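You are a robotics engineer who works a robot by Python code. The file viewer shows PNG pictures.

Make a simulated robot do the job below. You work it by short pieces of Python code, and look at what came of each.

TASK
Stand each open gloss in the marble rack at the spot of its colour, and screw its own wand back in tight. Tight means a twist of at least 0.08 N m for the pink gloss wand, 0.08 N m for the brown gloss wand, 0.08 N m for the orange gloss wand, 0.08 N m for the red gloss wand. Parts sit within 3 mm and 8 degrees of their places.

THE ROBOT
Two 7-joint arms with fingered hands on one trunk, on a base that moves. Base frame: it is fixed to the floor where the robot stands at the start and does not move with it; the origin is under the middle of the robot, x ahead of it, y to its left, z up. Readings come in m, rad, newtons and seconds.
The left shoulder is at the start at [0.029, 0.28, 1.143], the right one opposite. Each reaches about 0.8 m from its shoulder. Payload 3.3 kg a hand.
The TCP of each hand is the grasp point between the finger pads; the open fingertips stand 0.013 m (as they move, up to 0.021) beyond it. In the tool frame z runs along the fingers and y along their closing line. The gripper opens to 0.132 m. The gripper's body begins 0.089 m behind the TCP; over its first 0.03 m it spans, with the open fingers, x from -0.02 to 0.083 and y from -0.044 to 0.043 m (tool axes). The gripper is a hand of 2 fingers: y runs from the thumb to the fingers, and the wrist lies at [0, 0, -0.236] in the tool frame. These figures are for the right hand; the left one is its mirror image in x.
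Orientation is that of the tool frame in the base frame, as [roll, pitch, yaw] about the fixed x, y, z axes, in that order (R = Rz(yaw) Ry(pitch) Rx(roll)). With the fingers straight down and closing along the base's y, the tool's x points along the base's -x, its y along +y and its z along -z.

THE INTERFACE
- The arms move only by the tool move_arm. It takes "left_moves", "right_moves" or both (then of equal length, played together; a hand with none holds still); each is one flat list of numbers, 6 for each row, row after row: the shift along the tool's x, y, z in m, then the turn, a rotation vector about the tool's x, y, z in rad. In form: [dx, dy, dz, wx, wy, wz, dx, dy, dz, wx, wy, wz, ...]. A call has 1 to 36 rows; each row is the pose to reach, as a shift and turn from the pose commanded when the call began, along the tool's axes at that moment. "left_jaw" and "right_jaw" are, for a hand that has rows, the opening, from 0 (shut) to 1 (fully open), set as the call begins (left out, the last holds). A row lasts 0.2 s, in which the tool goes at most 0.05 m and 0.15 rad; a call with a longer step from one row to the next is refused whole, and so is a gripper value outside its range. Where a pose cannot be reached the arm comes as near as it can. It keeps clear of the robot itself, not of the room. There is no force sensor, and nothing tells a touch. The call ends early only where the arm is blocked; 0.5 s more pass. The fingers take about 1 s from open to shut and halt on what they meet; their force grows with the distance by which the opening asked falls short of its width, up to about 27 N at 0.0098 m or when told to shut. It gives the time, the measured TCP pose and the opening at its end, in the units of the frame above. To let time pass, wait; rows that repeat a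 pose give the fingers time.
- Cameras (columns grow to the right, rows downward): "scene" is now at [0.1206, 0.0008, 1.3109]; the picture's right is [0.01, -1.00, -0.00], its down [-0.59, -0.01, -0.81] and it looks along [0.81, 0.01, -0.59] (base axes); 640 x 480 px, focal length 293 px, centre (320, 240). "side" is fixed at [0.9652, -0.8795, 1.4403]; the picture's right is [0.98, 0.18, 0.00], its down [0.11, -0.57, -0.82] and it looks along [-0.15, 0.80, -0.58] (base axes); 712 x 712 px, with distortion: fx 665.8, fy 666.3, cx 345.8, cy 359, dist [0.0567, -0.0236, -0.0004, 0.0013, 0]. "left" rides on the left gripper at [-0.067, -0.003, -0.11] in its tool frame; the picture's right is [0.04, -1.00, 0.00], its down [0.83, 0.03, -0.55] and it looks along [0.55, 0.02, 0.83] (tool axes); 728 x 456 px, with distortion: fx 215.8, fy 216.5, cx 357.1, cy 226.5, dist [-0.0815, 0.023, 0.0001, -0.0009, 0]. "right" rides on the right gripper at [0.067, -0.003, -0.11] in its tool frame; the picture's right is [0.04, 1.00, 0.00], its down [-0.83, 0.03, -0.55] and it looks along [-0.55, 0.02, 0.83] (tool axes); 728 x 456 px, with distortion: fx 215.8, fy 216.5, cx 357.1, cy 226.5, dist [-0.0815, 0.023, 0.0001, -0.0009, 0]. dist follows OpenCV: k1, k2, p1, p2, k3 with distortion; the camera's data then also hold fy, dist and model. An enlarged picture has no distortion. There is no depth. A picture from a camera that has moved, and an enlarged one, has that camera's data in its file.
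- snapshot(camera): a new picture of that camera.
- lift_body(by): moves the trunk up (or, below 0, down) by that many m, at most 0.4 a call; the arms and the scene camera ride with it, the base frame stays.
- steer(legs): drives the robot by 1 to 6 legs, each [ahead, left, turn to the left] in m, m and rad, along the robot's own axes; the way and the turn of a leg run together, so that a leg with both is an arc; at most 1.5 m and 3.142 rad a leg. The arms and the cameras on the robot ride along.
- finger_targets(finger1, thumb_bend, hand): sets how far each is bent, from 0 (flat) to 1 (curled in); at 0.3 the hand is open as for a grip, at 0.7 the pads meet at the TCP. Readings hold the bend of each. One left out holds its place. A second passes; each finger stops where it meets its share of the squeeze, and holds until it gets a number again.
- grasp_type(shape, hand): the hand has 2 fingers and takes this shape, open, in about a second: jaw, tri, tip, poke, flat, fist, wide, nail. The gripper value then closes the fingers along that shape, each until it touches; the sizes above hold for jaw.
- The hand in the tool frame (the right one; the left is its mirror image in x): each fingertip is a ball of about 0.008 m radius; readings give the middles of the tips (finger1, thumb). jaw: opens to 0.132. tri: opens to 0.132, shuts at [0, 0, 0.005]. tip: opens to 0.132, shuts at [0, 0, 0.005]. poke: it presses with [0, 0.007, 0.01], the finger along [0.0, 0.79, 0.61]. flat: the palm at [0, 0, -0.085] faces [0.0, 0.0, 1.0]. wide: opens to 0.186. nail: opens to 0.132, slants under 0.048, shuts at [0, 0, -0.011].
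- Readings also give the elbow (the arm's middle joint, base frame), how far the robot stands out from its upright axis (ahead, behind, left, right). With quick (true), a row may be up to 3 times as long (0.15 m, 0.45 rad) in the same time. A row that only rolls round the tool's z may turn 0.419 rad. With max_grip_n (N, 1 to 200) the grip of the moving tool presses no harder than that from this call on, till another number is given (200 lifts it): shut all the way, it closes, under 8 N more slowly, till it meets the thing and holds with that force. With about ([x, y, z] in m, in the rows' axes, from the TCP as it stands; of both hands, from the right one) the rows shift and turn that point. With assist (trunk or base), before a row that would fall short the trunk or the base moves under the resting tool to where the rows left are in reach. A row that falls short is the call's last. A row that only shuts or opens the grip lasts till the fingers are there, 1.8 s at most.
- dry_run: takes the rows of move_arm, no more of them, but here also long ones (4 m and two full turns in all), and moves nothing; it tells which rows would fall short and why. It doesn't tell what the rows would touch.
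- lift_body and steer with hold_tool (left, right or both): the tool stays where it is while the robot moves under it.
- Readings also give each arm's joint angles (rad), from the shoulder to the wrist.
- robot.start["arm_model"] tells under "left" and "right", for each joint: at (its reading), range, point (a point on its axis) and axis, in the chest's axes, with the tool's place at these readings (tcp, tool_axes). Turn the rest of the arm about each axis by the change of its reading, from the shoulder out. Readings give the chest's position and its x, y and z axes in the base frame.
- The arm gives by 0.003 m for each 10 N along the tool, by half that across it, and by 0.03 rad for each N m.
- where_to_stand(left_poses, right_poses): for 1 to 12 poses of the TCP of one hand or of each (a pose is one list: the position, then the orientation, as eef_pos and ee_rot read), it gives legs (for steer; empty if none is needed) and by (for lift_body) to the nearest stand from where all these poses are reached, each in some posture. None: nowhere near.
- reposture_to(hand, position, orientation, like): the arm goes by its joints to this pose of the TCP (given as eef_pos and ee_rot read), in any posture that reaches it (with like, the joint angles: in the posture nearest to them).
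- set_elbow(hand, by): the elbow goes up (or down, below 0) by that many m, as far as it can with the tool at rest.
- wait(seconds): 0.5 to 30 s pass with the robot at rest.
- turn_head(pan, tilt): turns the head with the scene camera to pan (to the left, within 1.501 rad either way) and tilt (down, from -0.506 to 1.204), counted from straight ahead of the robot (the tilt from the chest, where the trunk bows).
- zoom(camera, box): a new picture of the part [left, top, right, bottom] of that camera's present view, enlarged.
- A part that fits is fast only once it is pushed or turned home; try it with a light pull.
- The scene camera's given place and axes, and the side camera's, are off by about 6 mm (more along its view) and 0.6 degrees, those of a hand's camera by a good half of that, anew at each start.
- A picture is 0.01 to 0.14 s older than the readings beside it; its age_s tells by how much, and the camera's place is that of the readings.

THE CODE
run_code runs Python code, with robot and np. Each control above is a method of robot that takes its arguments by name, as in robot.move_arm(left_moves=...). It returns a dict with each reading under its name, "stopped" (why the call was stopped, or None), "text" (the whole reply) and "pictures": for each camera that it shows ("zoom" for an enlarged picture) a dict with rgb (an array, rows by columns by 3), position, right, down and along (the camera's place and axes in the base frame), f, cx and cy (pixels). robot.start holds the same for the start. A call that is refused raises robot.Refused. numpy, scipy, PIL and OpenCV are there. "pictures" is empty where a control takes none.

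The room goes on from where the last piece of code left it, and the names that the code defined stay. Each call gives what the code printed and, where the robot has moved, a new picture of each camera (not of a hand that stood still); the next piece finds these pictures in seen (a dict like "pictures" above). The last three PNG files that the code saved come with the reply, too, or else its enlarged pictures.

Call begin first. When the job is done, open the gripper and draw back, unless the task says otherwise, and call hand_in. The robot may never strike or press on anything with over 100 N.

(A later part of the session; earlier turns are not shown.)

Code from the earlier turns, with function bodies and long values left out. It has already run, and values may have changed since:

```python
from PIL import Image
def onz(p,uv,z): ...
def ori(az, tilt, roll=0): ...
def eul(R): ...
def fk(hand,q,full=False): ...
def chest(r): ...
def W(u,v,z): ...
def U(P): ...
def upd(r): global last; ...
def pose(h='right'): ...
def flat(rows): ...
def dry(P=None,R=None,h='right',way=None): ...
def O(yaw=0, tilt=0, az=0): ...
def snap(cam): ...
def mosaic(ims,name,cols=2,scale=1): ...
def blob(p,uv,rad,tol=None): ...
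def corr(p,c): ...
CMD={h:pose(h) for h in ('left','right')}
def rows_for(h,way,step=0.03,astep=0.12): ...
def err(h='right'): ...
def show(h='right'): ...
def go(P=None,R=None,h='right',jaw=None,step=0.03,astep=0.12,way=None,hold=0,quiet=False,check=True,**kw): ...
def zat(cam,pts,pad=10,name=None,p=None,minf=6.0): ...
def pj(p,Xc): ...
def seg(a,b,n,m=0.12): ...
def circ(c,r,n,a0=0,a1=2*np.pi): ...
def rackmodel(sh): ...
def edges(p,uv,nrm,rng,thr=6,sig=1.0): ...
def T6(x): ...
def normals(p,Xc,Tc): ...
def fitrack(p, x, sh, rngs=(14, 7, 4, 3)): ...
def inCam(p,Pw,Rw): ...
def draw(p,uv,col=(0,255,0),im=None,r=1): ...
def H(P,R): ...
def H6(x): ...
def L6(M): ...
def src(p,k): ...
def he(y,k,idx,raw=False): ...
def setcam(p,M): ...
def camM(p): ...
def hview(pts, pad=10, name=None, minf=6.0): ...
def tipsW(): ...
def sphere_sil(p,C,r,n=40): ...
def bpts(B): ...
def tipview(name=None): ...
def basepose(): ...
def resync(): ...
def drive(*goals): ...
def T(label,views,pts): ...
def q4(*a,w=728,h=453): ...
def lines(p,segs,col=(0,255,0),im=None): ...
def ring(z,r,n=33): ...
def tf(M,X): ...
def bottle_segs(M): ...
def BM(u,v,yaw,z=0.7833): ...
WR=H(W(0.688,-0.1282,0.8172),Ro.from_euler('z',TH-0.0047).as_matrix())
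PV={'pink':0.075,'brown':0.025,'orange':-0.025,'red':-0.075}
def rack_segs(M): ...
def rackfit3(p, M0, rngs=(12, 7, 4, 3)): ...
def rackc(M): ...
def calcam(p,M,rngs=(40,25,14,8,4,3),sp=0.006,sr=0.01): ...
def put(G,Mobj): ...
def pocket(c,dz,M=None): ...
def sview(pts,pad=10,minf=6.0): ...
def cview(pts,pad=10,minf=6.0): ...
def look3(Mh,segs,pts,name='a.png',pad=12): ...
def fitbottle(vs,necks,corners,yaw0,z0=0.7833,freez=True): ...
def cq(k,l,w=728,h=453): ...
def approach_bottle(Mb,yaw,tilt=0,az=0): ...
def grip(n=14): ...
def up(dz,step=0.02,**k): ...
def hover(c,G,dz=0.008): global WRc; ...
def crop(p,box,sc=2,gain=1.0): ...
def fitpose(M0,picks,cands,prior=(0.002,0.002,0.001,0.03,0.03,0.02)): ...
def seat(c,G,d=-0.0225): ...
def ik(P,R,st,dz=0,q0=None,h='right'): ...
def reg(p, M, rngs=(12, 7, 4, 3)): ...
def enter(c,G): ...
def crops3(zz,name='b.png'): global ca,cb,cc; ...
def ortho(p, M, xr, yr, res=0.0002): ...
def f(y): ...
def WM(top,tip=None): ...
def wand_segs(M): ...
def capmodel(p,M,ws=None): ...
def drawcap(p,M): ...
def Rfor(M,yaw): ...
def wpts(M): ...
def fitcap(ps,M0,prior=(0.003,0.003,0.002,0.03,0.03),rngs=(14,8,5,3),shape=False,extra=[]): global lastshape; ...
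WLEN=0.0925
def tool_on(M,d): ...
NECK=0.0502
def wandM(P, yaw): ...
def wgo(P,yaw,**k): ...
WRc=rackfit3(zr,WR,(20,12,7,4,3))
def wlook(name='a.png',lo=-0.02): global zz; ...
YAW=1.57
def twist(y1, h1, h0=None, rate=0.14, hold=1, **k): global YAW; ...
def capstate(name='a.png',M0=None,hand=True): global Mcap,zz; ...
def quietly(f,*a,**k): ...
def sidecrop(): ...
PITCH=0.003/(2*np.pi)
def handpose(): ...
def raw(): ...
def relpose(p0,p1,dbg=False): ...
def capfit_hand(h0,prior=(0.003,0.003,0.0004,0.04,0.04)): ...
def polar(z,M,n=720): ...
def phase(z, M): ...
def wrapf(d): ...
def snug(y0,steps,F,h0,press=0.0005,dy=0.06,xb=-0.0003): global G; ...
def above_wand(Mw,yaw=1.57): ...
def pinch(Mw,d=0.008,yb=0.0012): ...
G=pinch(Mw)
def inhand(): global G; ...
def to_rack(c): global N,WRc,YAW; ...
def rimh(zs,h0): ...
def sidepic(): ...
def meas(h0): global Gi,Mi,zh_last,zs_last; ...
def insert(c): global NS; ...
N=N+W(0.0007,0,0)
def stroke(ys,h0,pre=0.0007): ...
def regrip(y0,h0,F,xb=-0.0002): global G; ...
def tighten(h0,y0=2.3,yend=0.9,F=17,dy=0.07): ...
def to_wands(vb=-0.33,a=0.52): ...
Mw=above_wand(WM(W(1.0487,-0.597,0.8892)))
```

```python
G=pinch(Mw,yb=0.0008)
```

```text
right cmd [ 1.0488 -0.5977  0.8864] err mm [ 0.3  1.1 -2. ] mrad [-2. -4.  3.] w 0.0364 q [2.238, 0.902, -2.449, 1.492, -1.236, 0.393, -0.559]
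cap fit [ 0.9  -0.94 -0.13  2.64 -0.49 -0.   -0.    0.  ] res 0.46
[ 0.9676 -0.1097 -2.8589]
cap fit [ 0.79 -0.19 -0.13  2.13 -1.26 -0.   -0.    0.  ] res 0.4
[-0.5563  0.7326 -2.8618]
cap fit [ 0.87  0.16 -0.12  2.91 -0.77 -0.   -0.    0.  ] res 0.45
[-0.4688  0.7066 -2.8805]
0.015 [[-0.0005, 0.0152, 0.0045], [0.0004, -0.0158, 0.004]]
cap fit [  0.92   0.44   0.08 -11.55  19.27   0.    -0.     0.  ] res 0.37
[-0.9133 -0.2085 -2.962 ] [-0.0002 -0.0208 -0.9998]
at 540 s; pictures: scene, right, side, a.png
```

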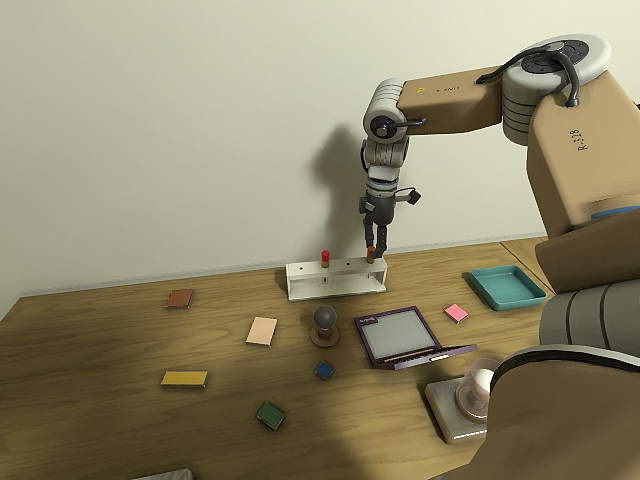

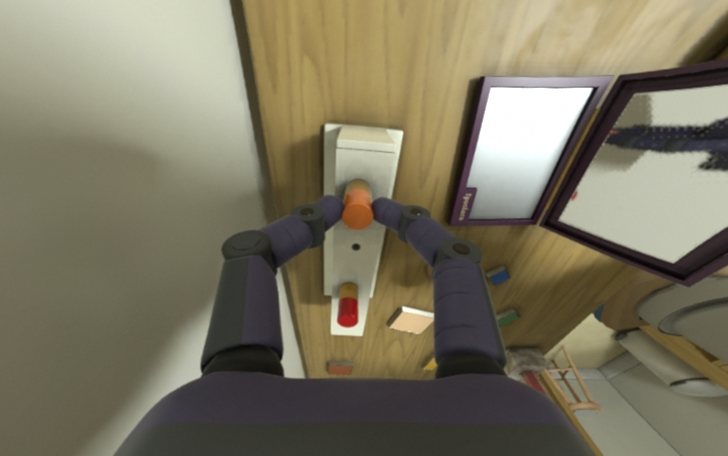

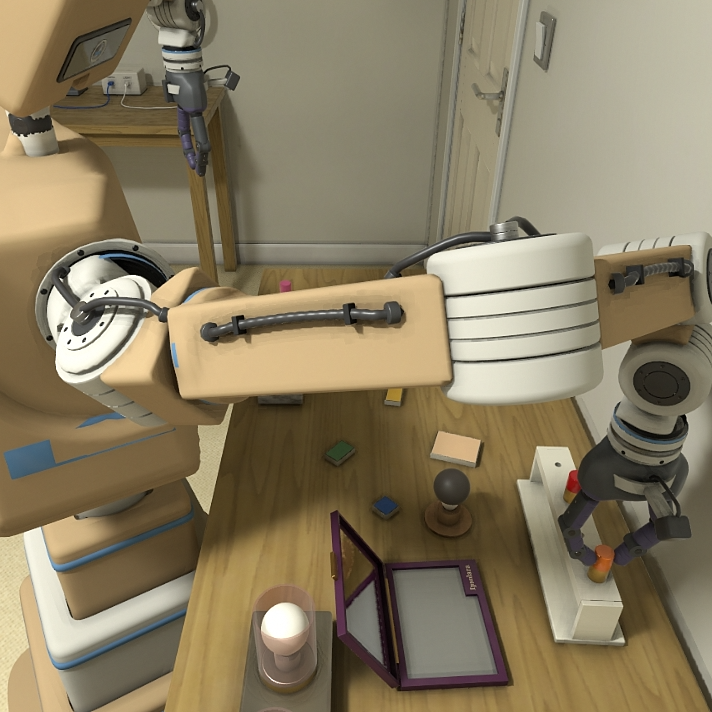

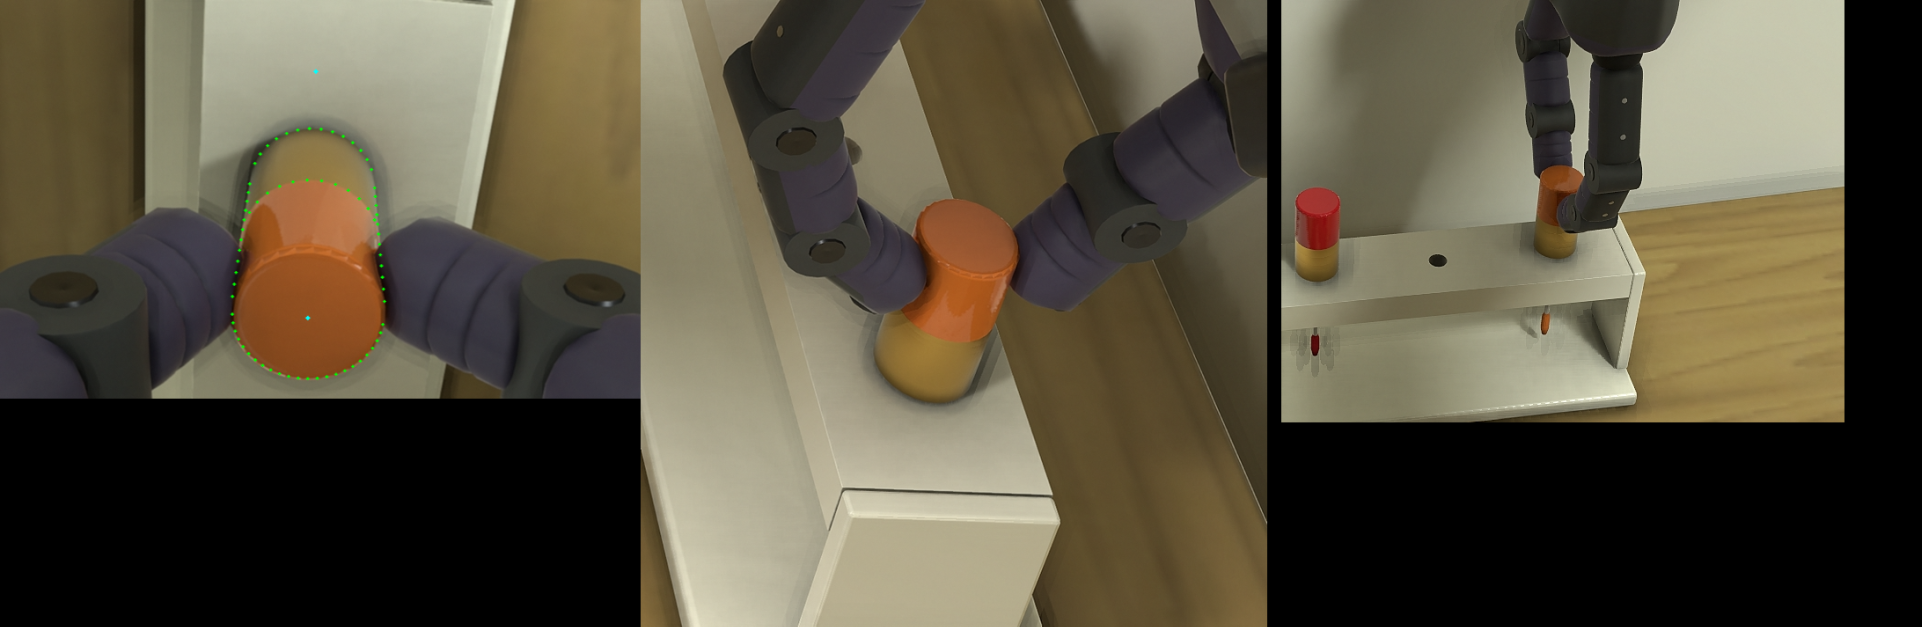

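```python
up(0.015,0.004); im1=inhand()
up(0.03,0.006); im2=inhand()
up(0.035,0.006,hold=1); go(jaw=0.0,max_grip_n=10,quiet=True); upd(robot.wait(seconds=0.5)); im3=inhand()
Mh=H(*CMD['right'])@G; pts=np.vstack([tipsW(),tf(Mh,[0,0,-0.11])])
mosaic([im3,drawcap(sview(pts),Mh),drawcap(cview(pts),Mh)],'a.png',3,0.88)
```

```text
right cmd [ 1.0496 -0.5981  0.9014] err mm [ 0.9  0.4 -0.4] mrad [-2. -4.  3.] w 0.0148 q [2.272, 0.895, -2.445, 1.482, -1.274, 0.414, -0.578]
cap fit [ -0.06   0.05   0.03   1.27 -10.33   0.    -0.    -0.  ] res 0.36
in hand [-0.9602 -0.1463 -2.9983] [ 0.001  -0.0104 -0.9999]
right cmd [ 1.0496 -0.5981  0.9314] err mm [ 1.2  0.9 -1.3] mrad [-2. -4.  3.] w 0.0148 q [2.337, 0.871, -2.443, 1.447, -1.347, 0.466, -0.618]
cap fit [ 0.04 -0.14  0.07 10.79 14.13  0.   -0.   -0.  ] res 0.22
in hand [-0.8207 -0.1887 -3.0694] [ 0.0118 -0.0246 -0.9996]
right cmd [ 1.0496 -0.5981  0.9664] err mm [ 0.3  0.7 -2.1] mrad [-2. -4.  3.] w 0.0152 q [2.402, 0.833, -2.445, 1.398, -1.428, 0.524, -0.674]
cap fit [ 0.55  0.08  0.21 -5.69 -7.99  0.   -0.   -0.  ] res 0.24
in hand [-0.8946 -0.7437 -3.2621] [ 0.0061 -0.0166 -0.9998]
at 545 s; pictures: scene, right, side, a.png
```

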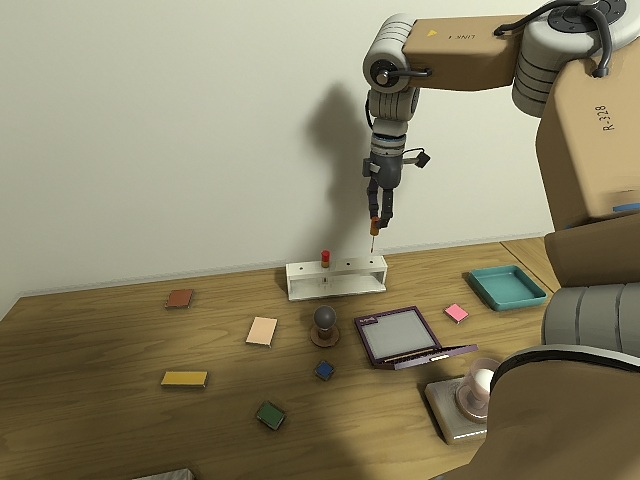

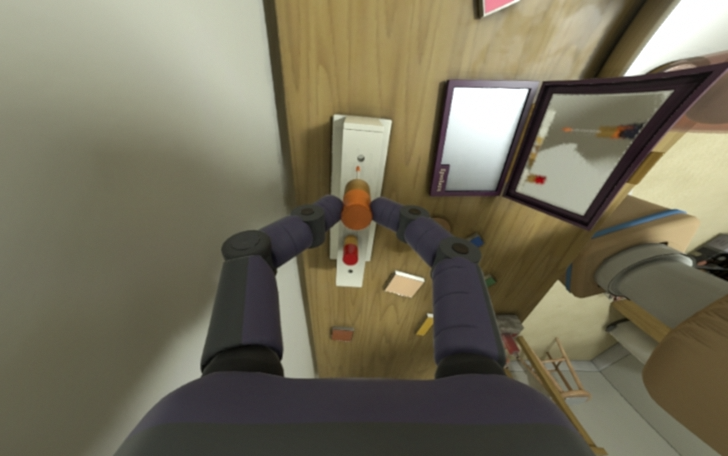

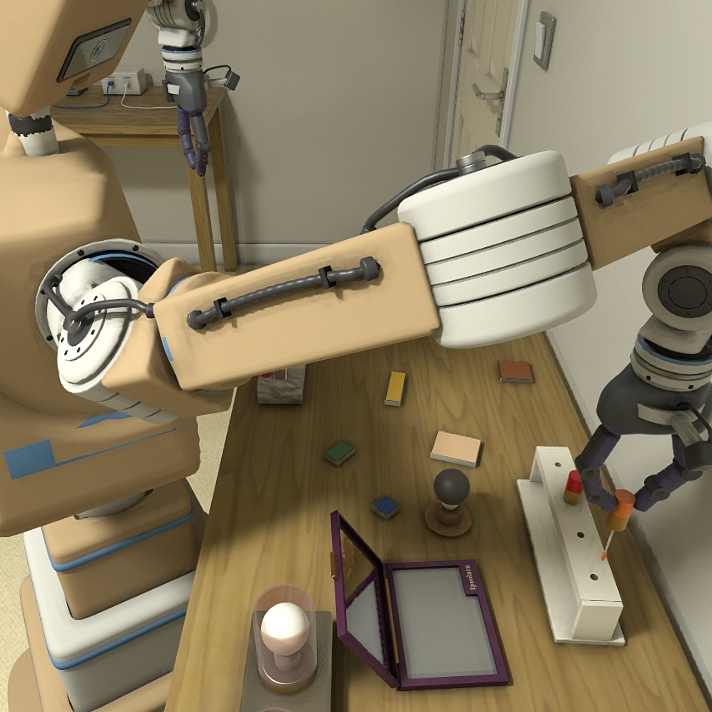

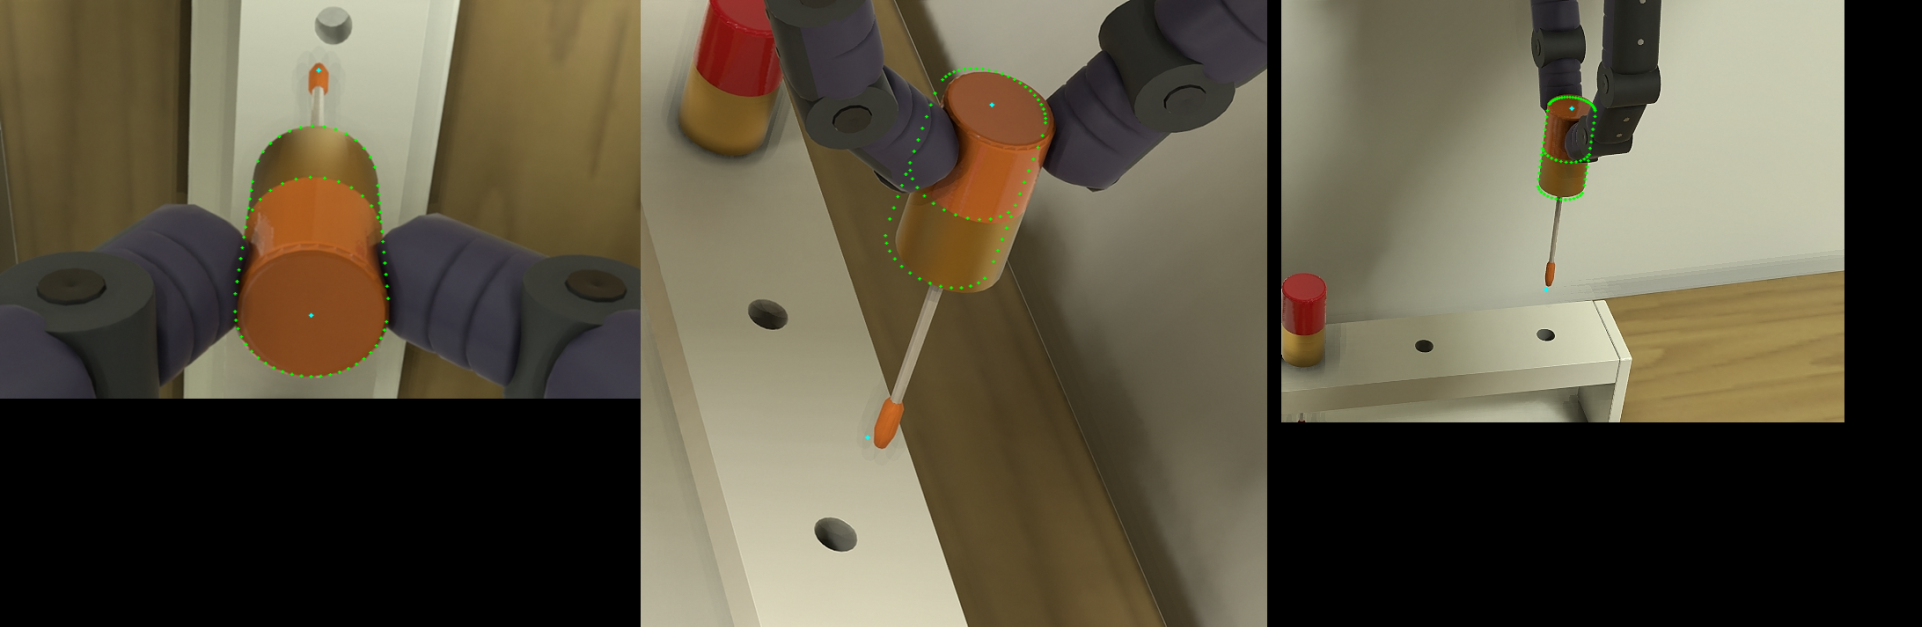

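```python
def to_rack(c,dv=0.0):
    global WRc,N,YAW
    go(W(0.96,-0.44+dv,0.995),O(1.57),step=0.02)
    go(W(0.895,-0.37+dv,1.01),O(1.57),step=0.02)
    vb=-0.128+PV[c]+0.143
    drive((0.315,-0.33+dv,0.52),(0.315,-0.10,0))
    drive((0.315,vb,0))
    robot.turn_head(pan=-0.1,tilt=0.7)
    inhand()
    N=tf(pocket(c,NECK),[0,0,0])[0]
    wgo(N+[0,0,WLEN+0.04],0.6,step=0.02,hold=2); upd(robot.wait(seconds=0.5))
    zr=hview(rackc(WR)); WRc=rackfit3(zr,WR,(20,12,7,4,3))
    N=tf(pocket(c,NECK,WRc),[0,0,0])[0]
    wgo(N+[0,0,WLEN+0.04],1.57,step=0.02)
    wgo(N+[0,0,WLEN+0.010],1.57,step=0.008,hold=2); YAW=1.57; upd(robot.wait(seconds=0.5))
    wlook()
go(W(1.01,-0.58,0.985),O(1.57),step=0.015)
to_rack('orange',-0.055)
```

```text
right cmd [ 1.01  -0.58   0.985] err mm [ 1.3  0.3 -0.8] mrad [-1.  1.  4.] w 0.0146 q [2.513, 0.862, -2.409, 1.623, -1.464, 0.529, -0.499]
right cmd [ 0.96  -0.495  0.995] err mm [ 1.7  1.1 -0.9] mrad [-1.  2.  4.] w 0.0146 q [2.491, 0.707, -2.278, 1.819, -1.354, 0.592, -0.108]
right cmd [ 0.895 -0.425  1.01 ] err mm [ 0.8  0.9 -1.3] mrad [-3. -2.  4.] w 0.0145 q [2.477, 0.552, -2.087, 1.955, -1.293, 0.653, 0.253]
base [ 0.3224 -0.0991] 0.0047267306016416655
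right cmd [ 0.6782 -0.3534  1.01  ] err mm [ 0.2  0.2 -1.7] mrad [0. 4. 0.] w 0.0145 q [2.475, 0.553, -2.089, 1.953, -1.292, 0.654, 0.251]
base [ 0.3094 -0.0106] 0.0034917867034424954
right cmd [ 0.6703 -0.2639  1.01  ] err mm [-0.3 -0.  -2.8] mrad [ 0.  4. -0.] w 0.0145 q [2.477, 0.553, -2.089, 1.953, -1.292, 0.654, 0.251]
cap fit [-0.01  0.03  0.21 -0.08 -5.15  0.   -0.   -0.  ] res 0.37
in hand [-0.9255 -0.7392 -3.4695] [ 0.0061 -0.0114 -0.9999]
right cmd [ 0.6867 -0.1532  0.9964] err mm [-0.3  0.3 -2.9] mrad [-0.  3.  1.] w 0.0145 q [2.358, 0.216, -1.995, 1.759, -1.206, 0.667, 0.906]
rack fit [ 1.33 -0.32  1.61 -3.52] res 0.2 135
right cmd [ 0.6884 -0.1545  0.998 ] err mm [ 1.   1.5 -0.5] mrad [-3. -0.  3.] w 0.0145 q [2.438, 0.195, -2.108, 1.791, -1.061, 0.698, -0.012]
right cmd [ 0.6884 -0.1545  0.968 ] err mm [-0.6  0.5 -2.2] mrad [-3. -1.  3.] w 0.0145 q [2.368, 0.202, -2.114, 1.831, -1.035, 0.607, 0.024]
at 565 s; pictures: scene, right, left, side, a.png
```

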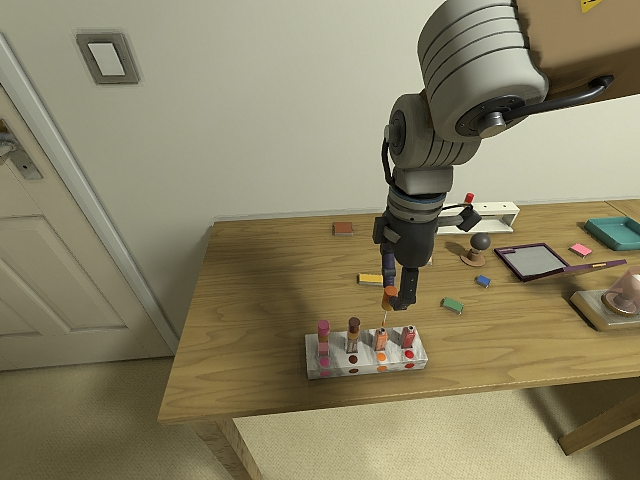

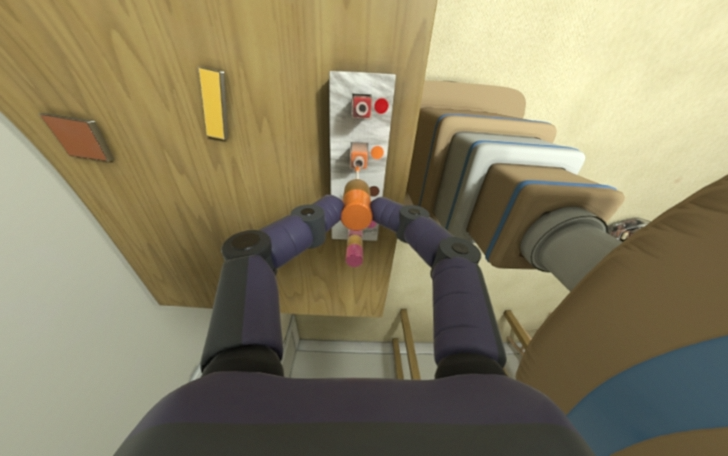

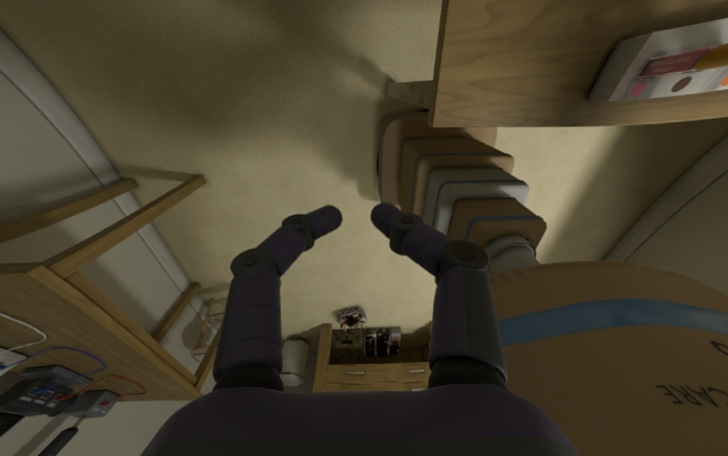

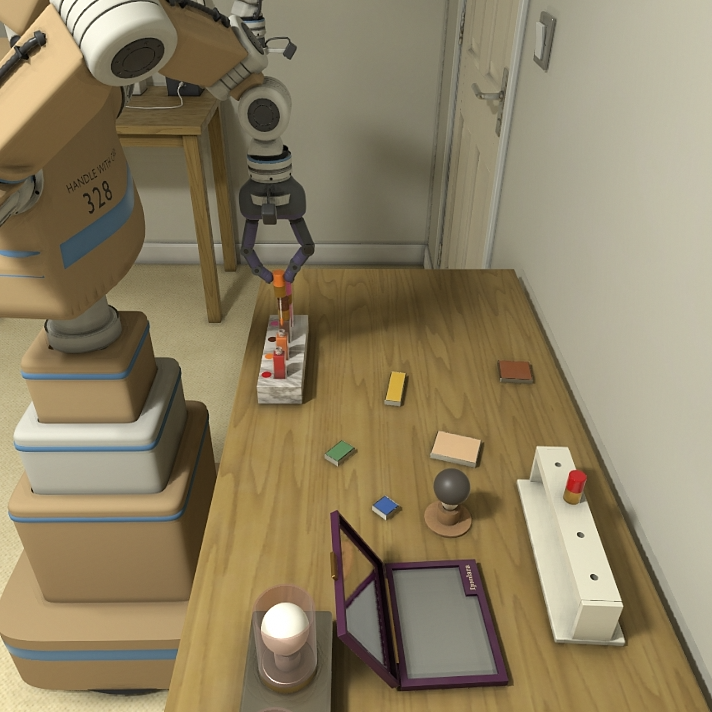

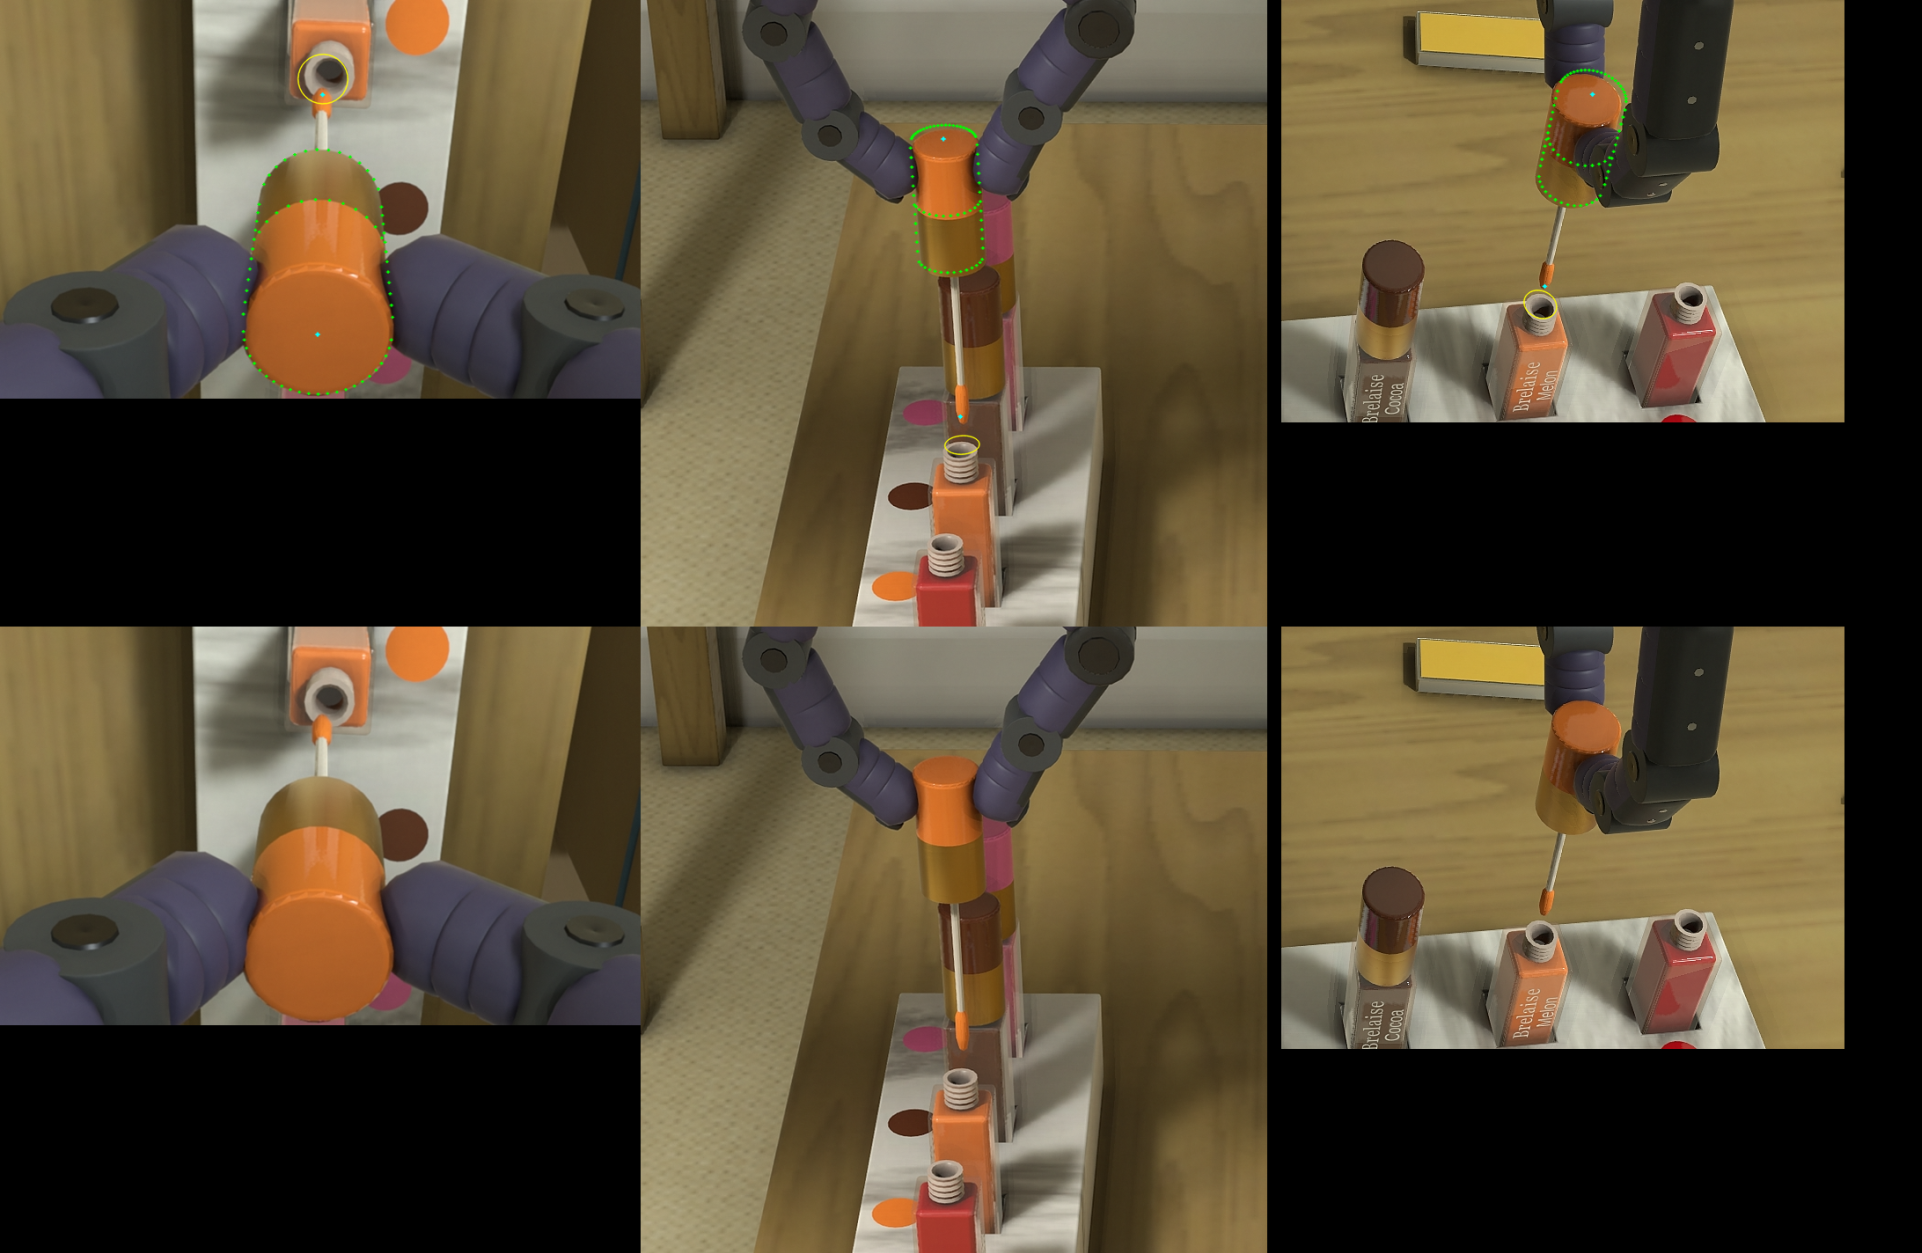

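```python
N=N+W(-0.0009,-0.0007,0)
wgo(N+[0,0,WLEN+0.003],1.57,step=0.004,hold=1); upd(robot.wait(seconds=0.5)); wlook()
```

```text
right cmd [ 0.6875 -0.1552  0.961 ] err mm [-0.3  1.1 -1.6] mrad [-1. -1.  3.] w 0.0145 q [2.354, 0.206, -2.115, 1.843, -1.03, 0.585, 0.031]
at 566 s; pictures: scene, right, side, a.png
```

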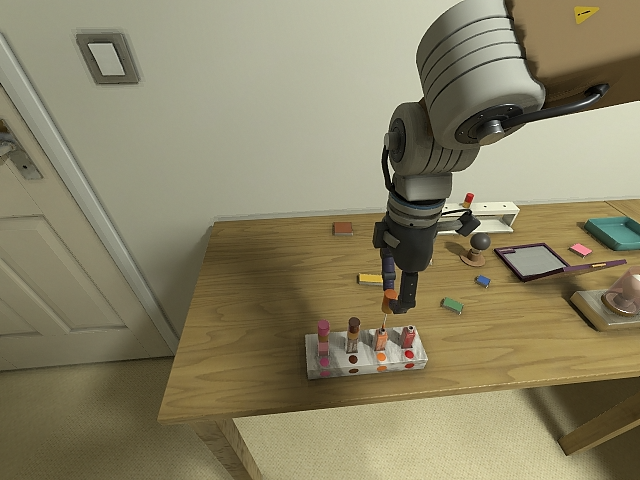

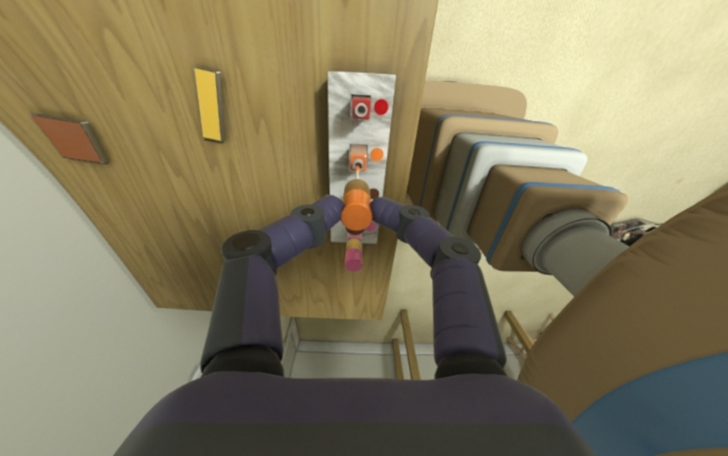

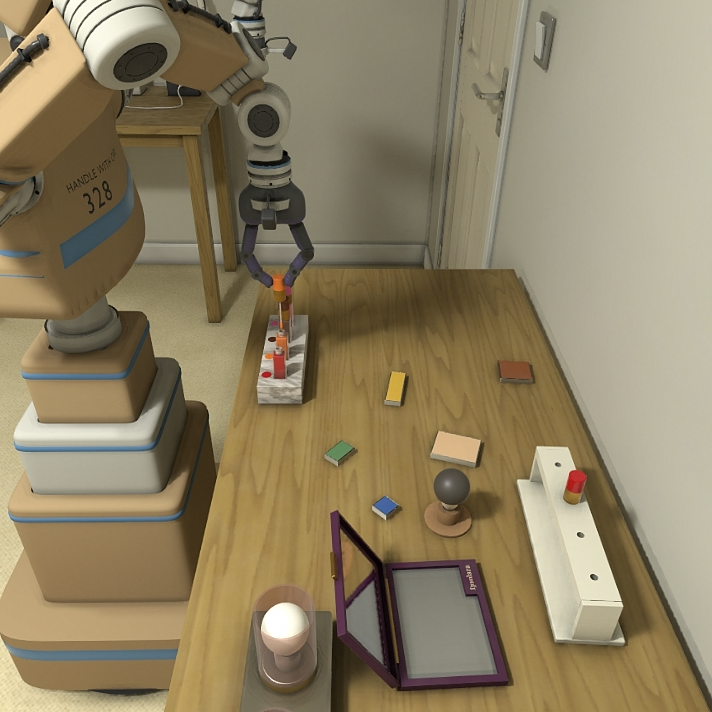

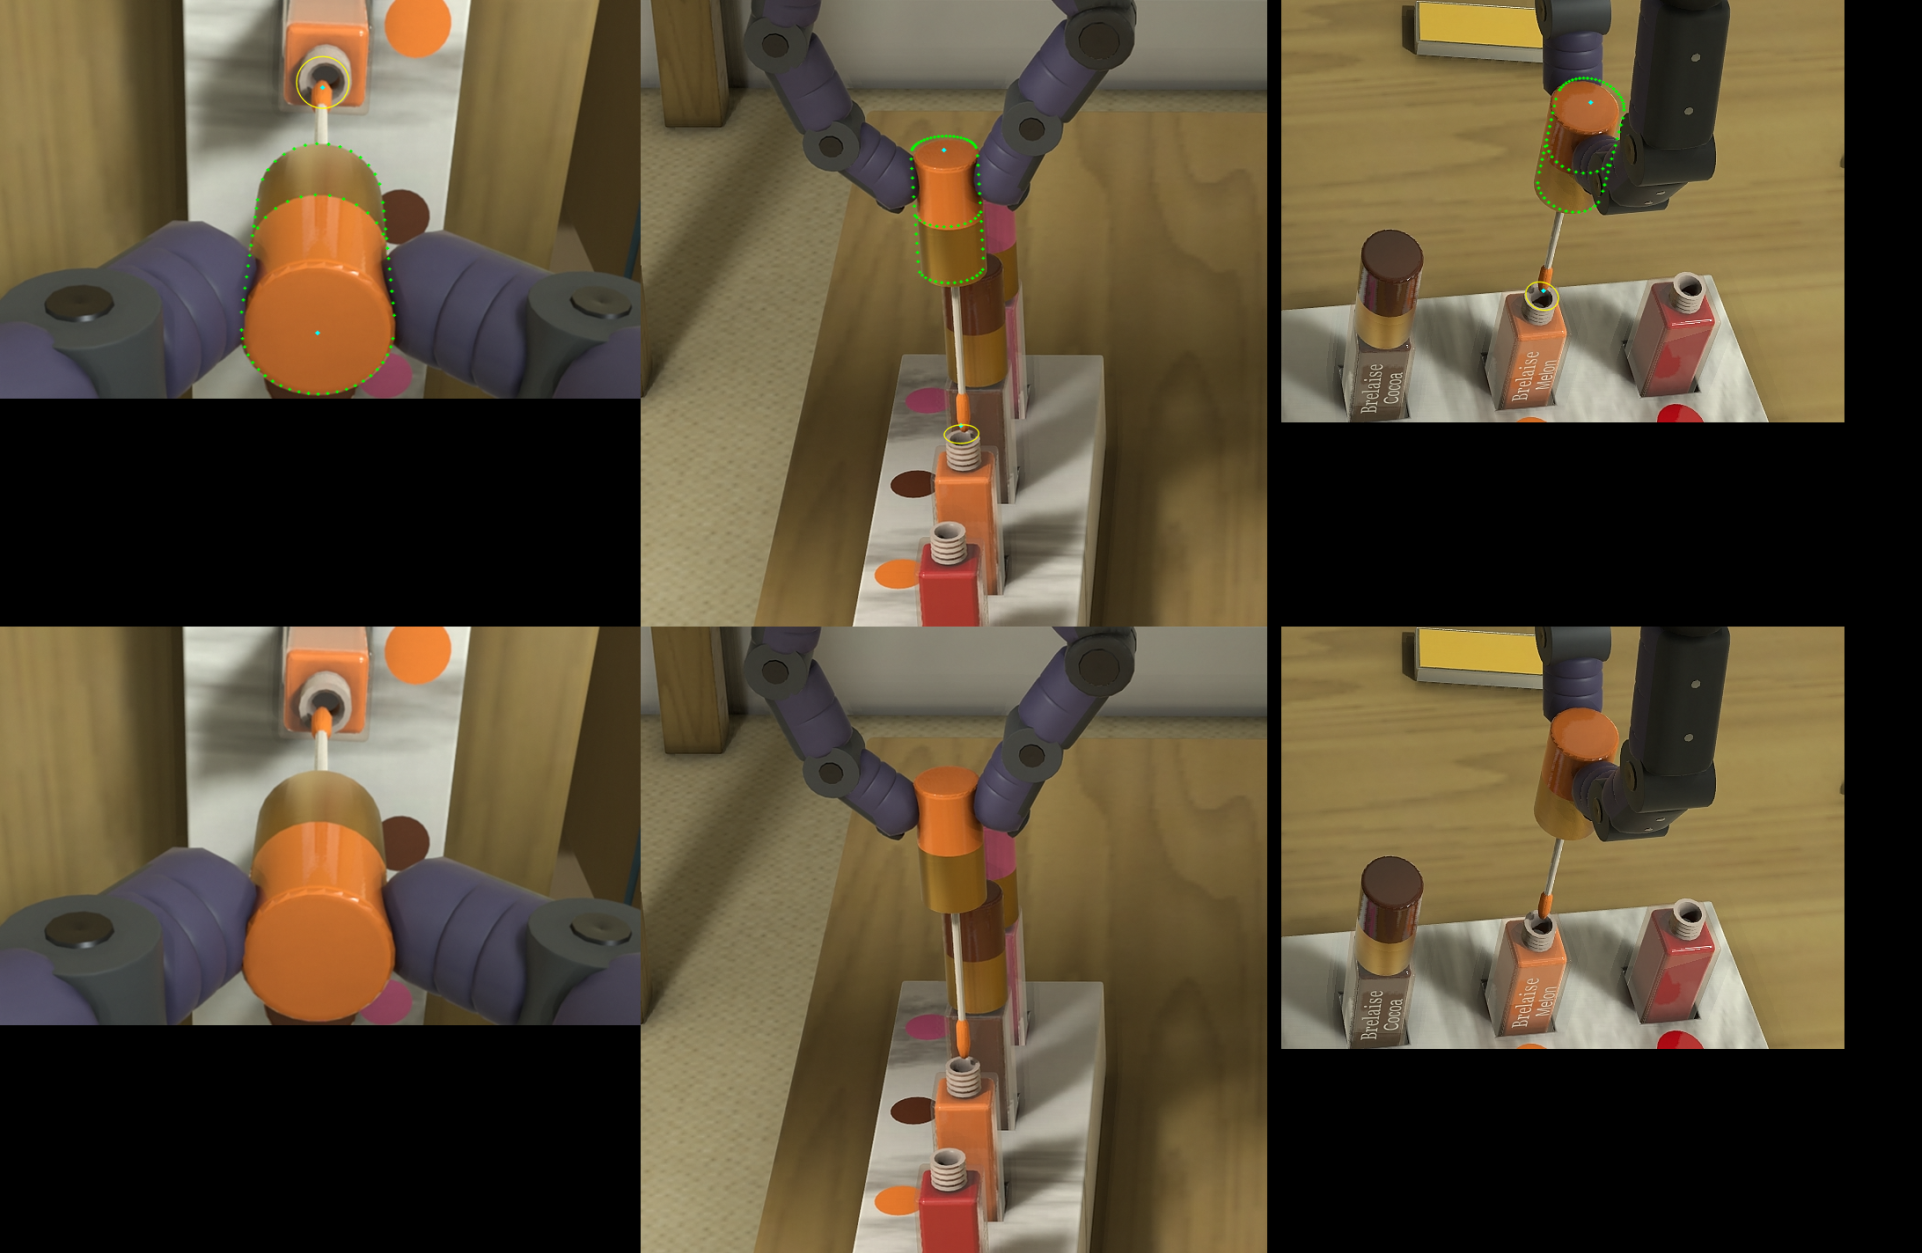

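```python
hc=insert('orange')
```

```text
right cmd [ 0.6875 -0.1552  0.96  ] err mm [ 0.1  0.2 -1.9] mrad [-1. -1.  3.] w 0.0145 q [2.353, 0.208, -2.117, 1.847, -1.03, 0.581, 0.031]
right cmd [ 0.6875 -0.1552  0.954 ] err mm [ 1.1  1.  -1.9] mrad [-1. -1.  3.] w 0.0145 q [2.339, 0.206, -2.119, 1.848, -1.025, 0.565, 0.035]
cap fit [ 0.07 -0.1   0.41  1.96 -0.51  0.    0.   -0.  ] res 0.16
right cmd [ 0.6875 -0.1552  0.94  ] err mm [ 1.2  1.1 -1.1] mrad [-3. -1.  3.] w 0.0145 q [2.304, 0.206, -2.126, 1.862, -1.014, 0.524, 0.049]
cap fit [ 0.05  0.01  0.25 -1.18 -3.29  0.    0.   -0.  ] res 0.19
right cmd [ 0.6875 -0.1552  0.9115] err mm [-0.2  1.7 -2.8] mrad [-1. -1.  3.] w 0.0145 q [2.236, 0.199, -2.143, 1.873, -0.991, 0.445, 0.061]
yaw 4.40 cmd 42.0 | side u -0.5 h 41.39 | hand [-1.  -0.7 -3.8] [ 3. -3.] | errz -1.9 w 0.0143
yaw 4.40 cmd 39.0 | side u -0.6 h 38.90 | hand [-1.  -0.7 -3.6] [ 4. -3.] | errz -1.6 w 0.0143
yaw 4.40 cmd 37.2 | side u -0.3 h 36.36 | hand [-1.  -0.7 -3.6] [ 3. -2.] | errz -2.5 w 0.0143
yaw 4.40 cmd 35.8 | side u -0.2 h 34.79 | hand [-1.  -0.7 -3.7] [-0. -7.] | errz -1.3 w 0.0143
yaw 4.40 cmd 34.5 | side u -0.3 h 34.47 | hand [-0.8 -0.7 -4. ] [ 1. -7.] | errz -1.7 w 0.0144
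at 579 s; pictures: scene, right, side, b.png, a.png
```

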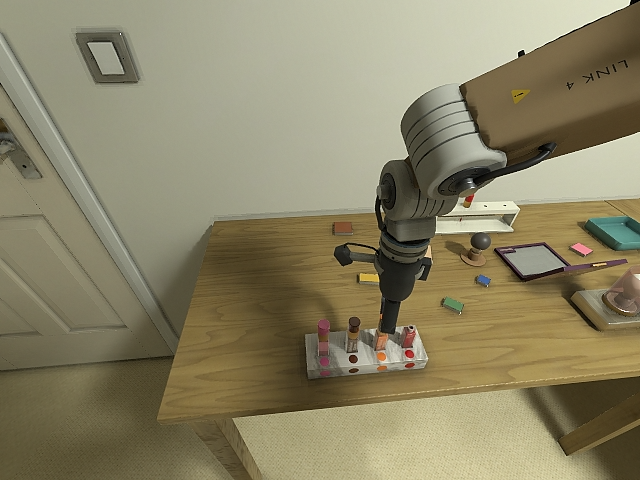

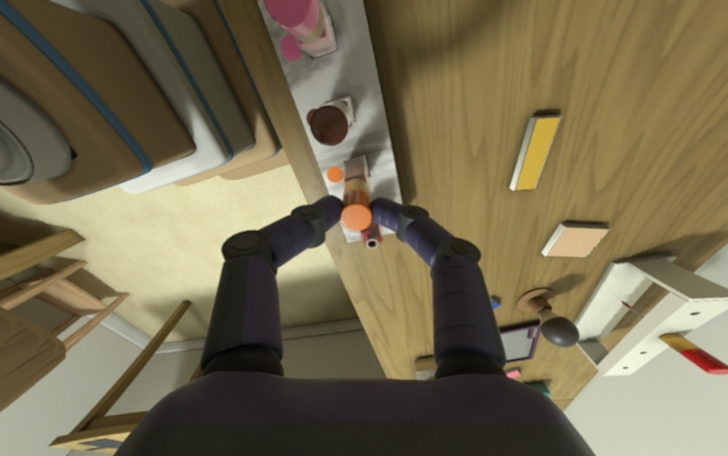

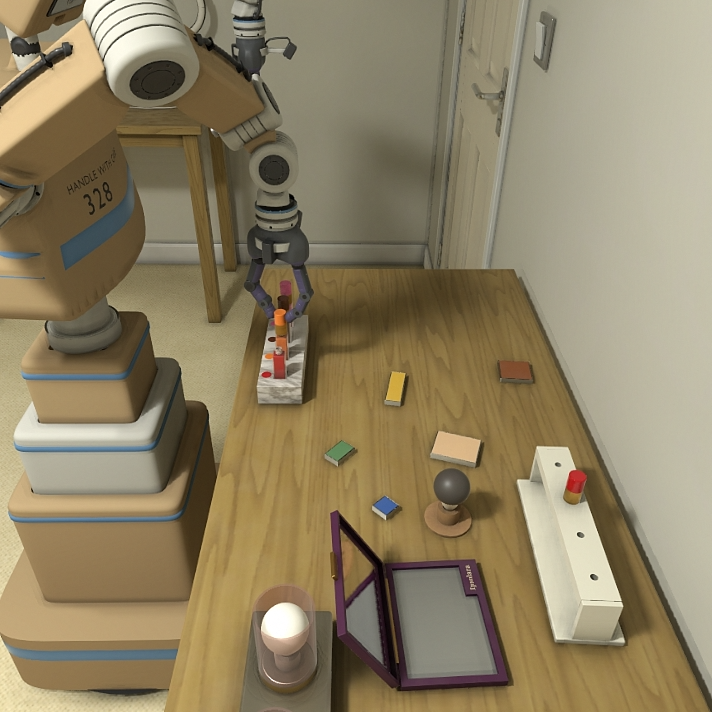

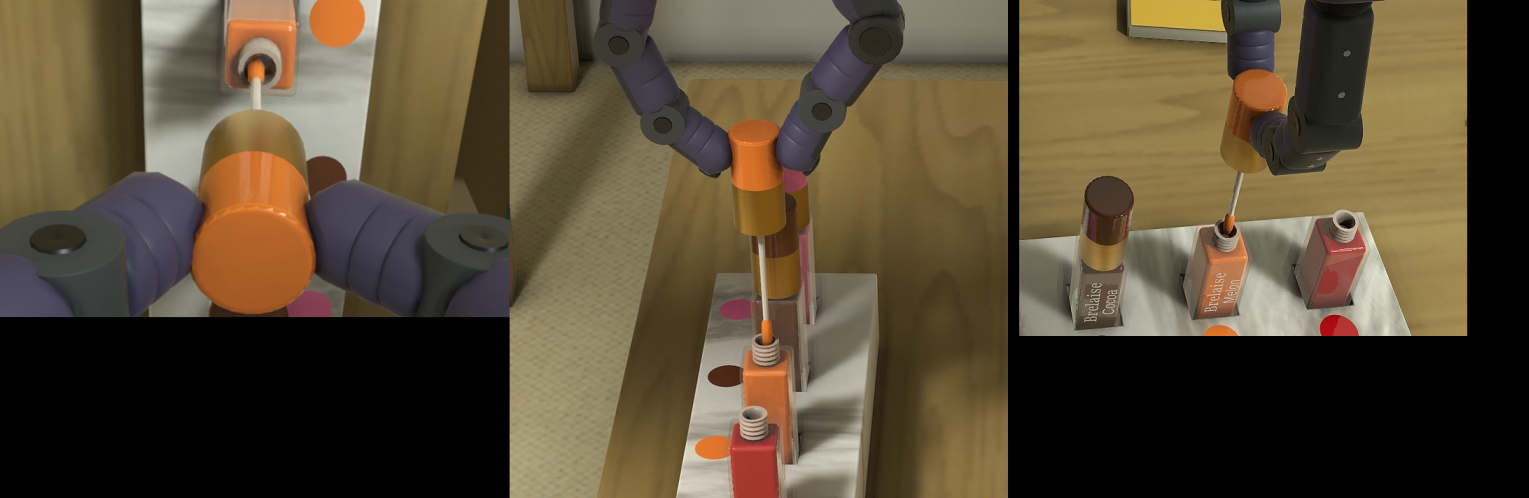

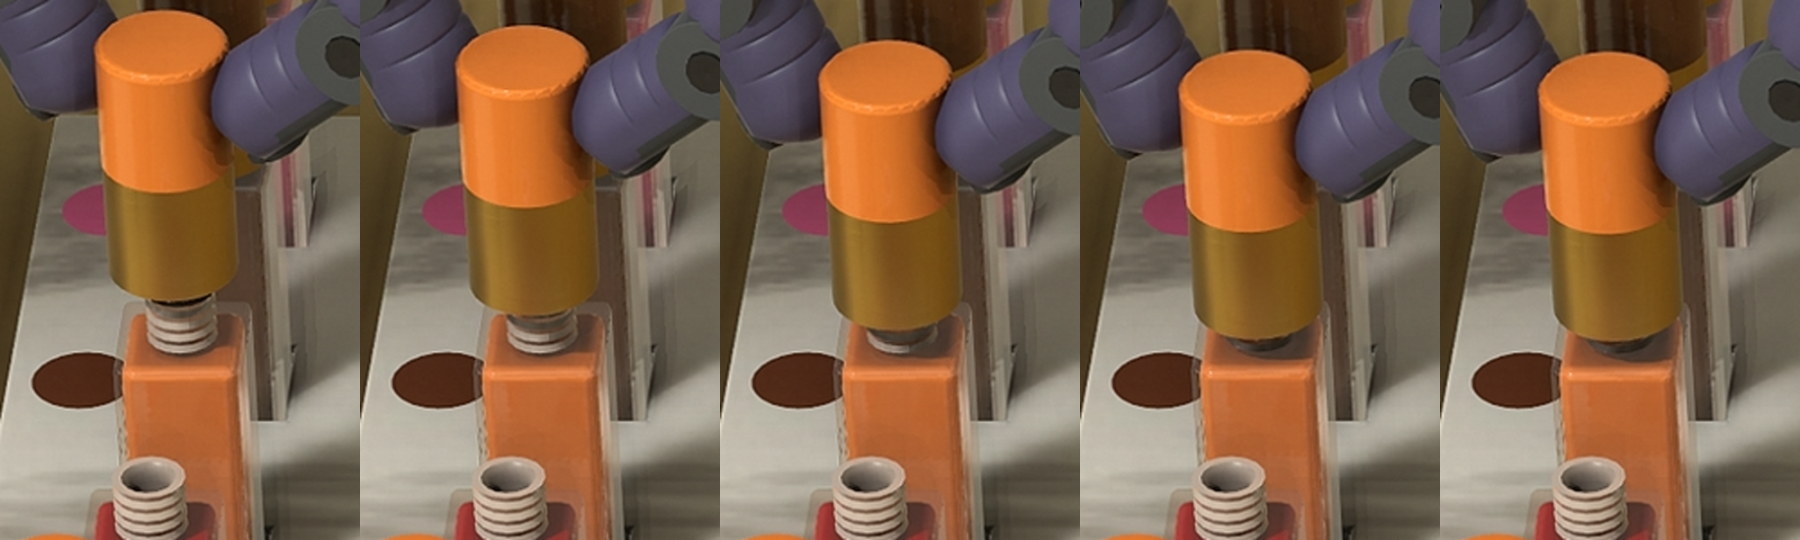

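```python
hp=stroke((3.7,2.7,1.7,0.8,-0.2,-1.25),0.0352)
```

```text
yaw 3.70 cmd 34.2 | side u -0.2 h 34.25 | hand [-0.9 -0.9 -3.9] [ 1. -9.] | errz -0.2 w 0.0145
yaw 2.70 cmd 33.7 | side u -0.1 h 34.23 | hand [-1.2 -0.7 -3.6] [ 2. -3.] | errz -0.1 w 0.0144
yaw 1.70 cmd 33.2 | side u 0.1 h 33.72 | hand [-1.1 -0.7 -3.8] [12. -1.] | errz -0.8 w 0.0144
yaw 0.80 cmd 32.8 | side u 0.4 h 33.22 | hand [-0.9 -0.6 -4.1] [ 18. -14.] | errz -0.6 w 0.0142
yaw -0.20 cmd 32.3 | side u 0.7 h 32.52 | hand [-1.1 -0.7 -3.8] [ 12. -22.] | errz -0.9 w 0.0142
yaw -1.25 cmd 31.8 | side u 0.0 h 31.94 | hand [-1.1 -0.7 -3.8] [  7. -25.] | errz -0.9 w 0.0142
at 590 s; pictures: scene, right, side, a.png
```

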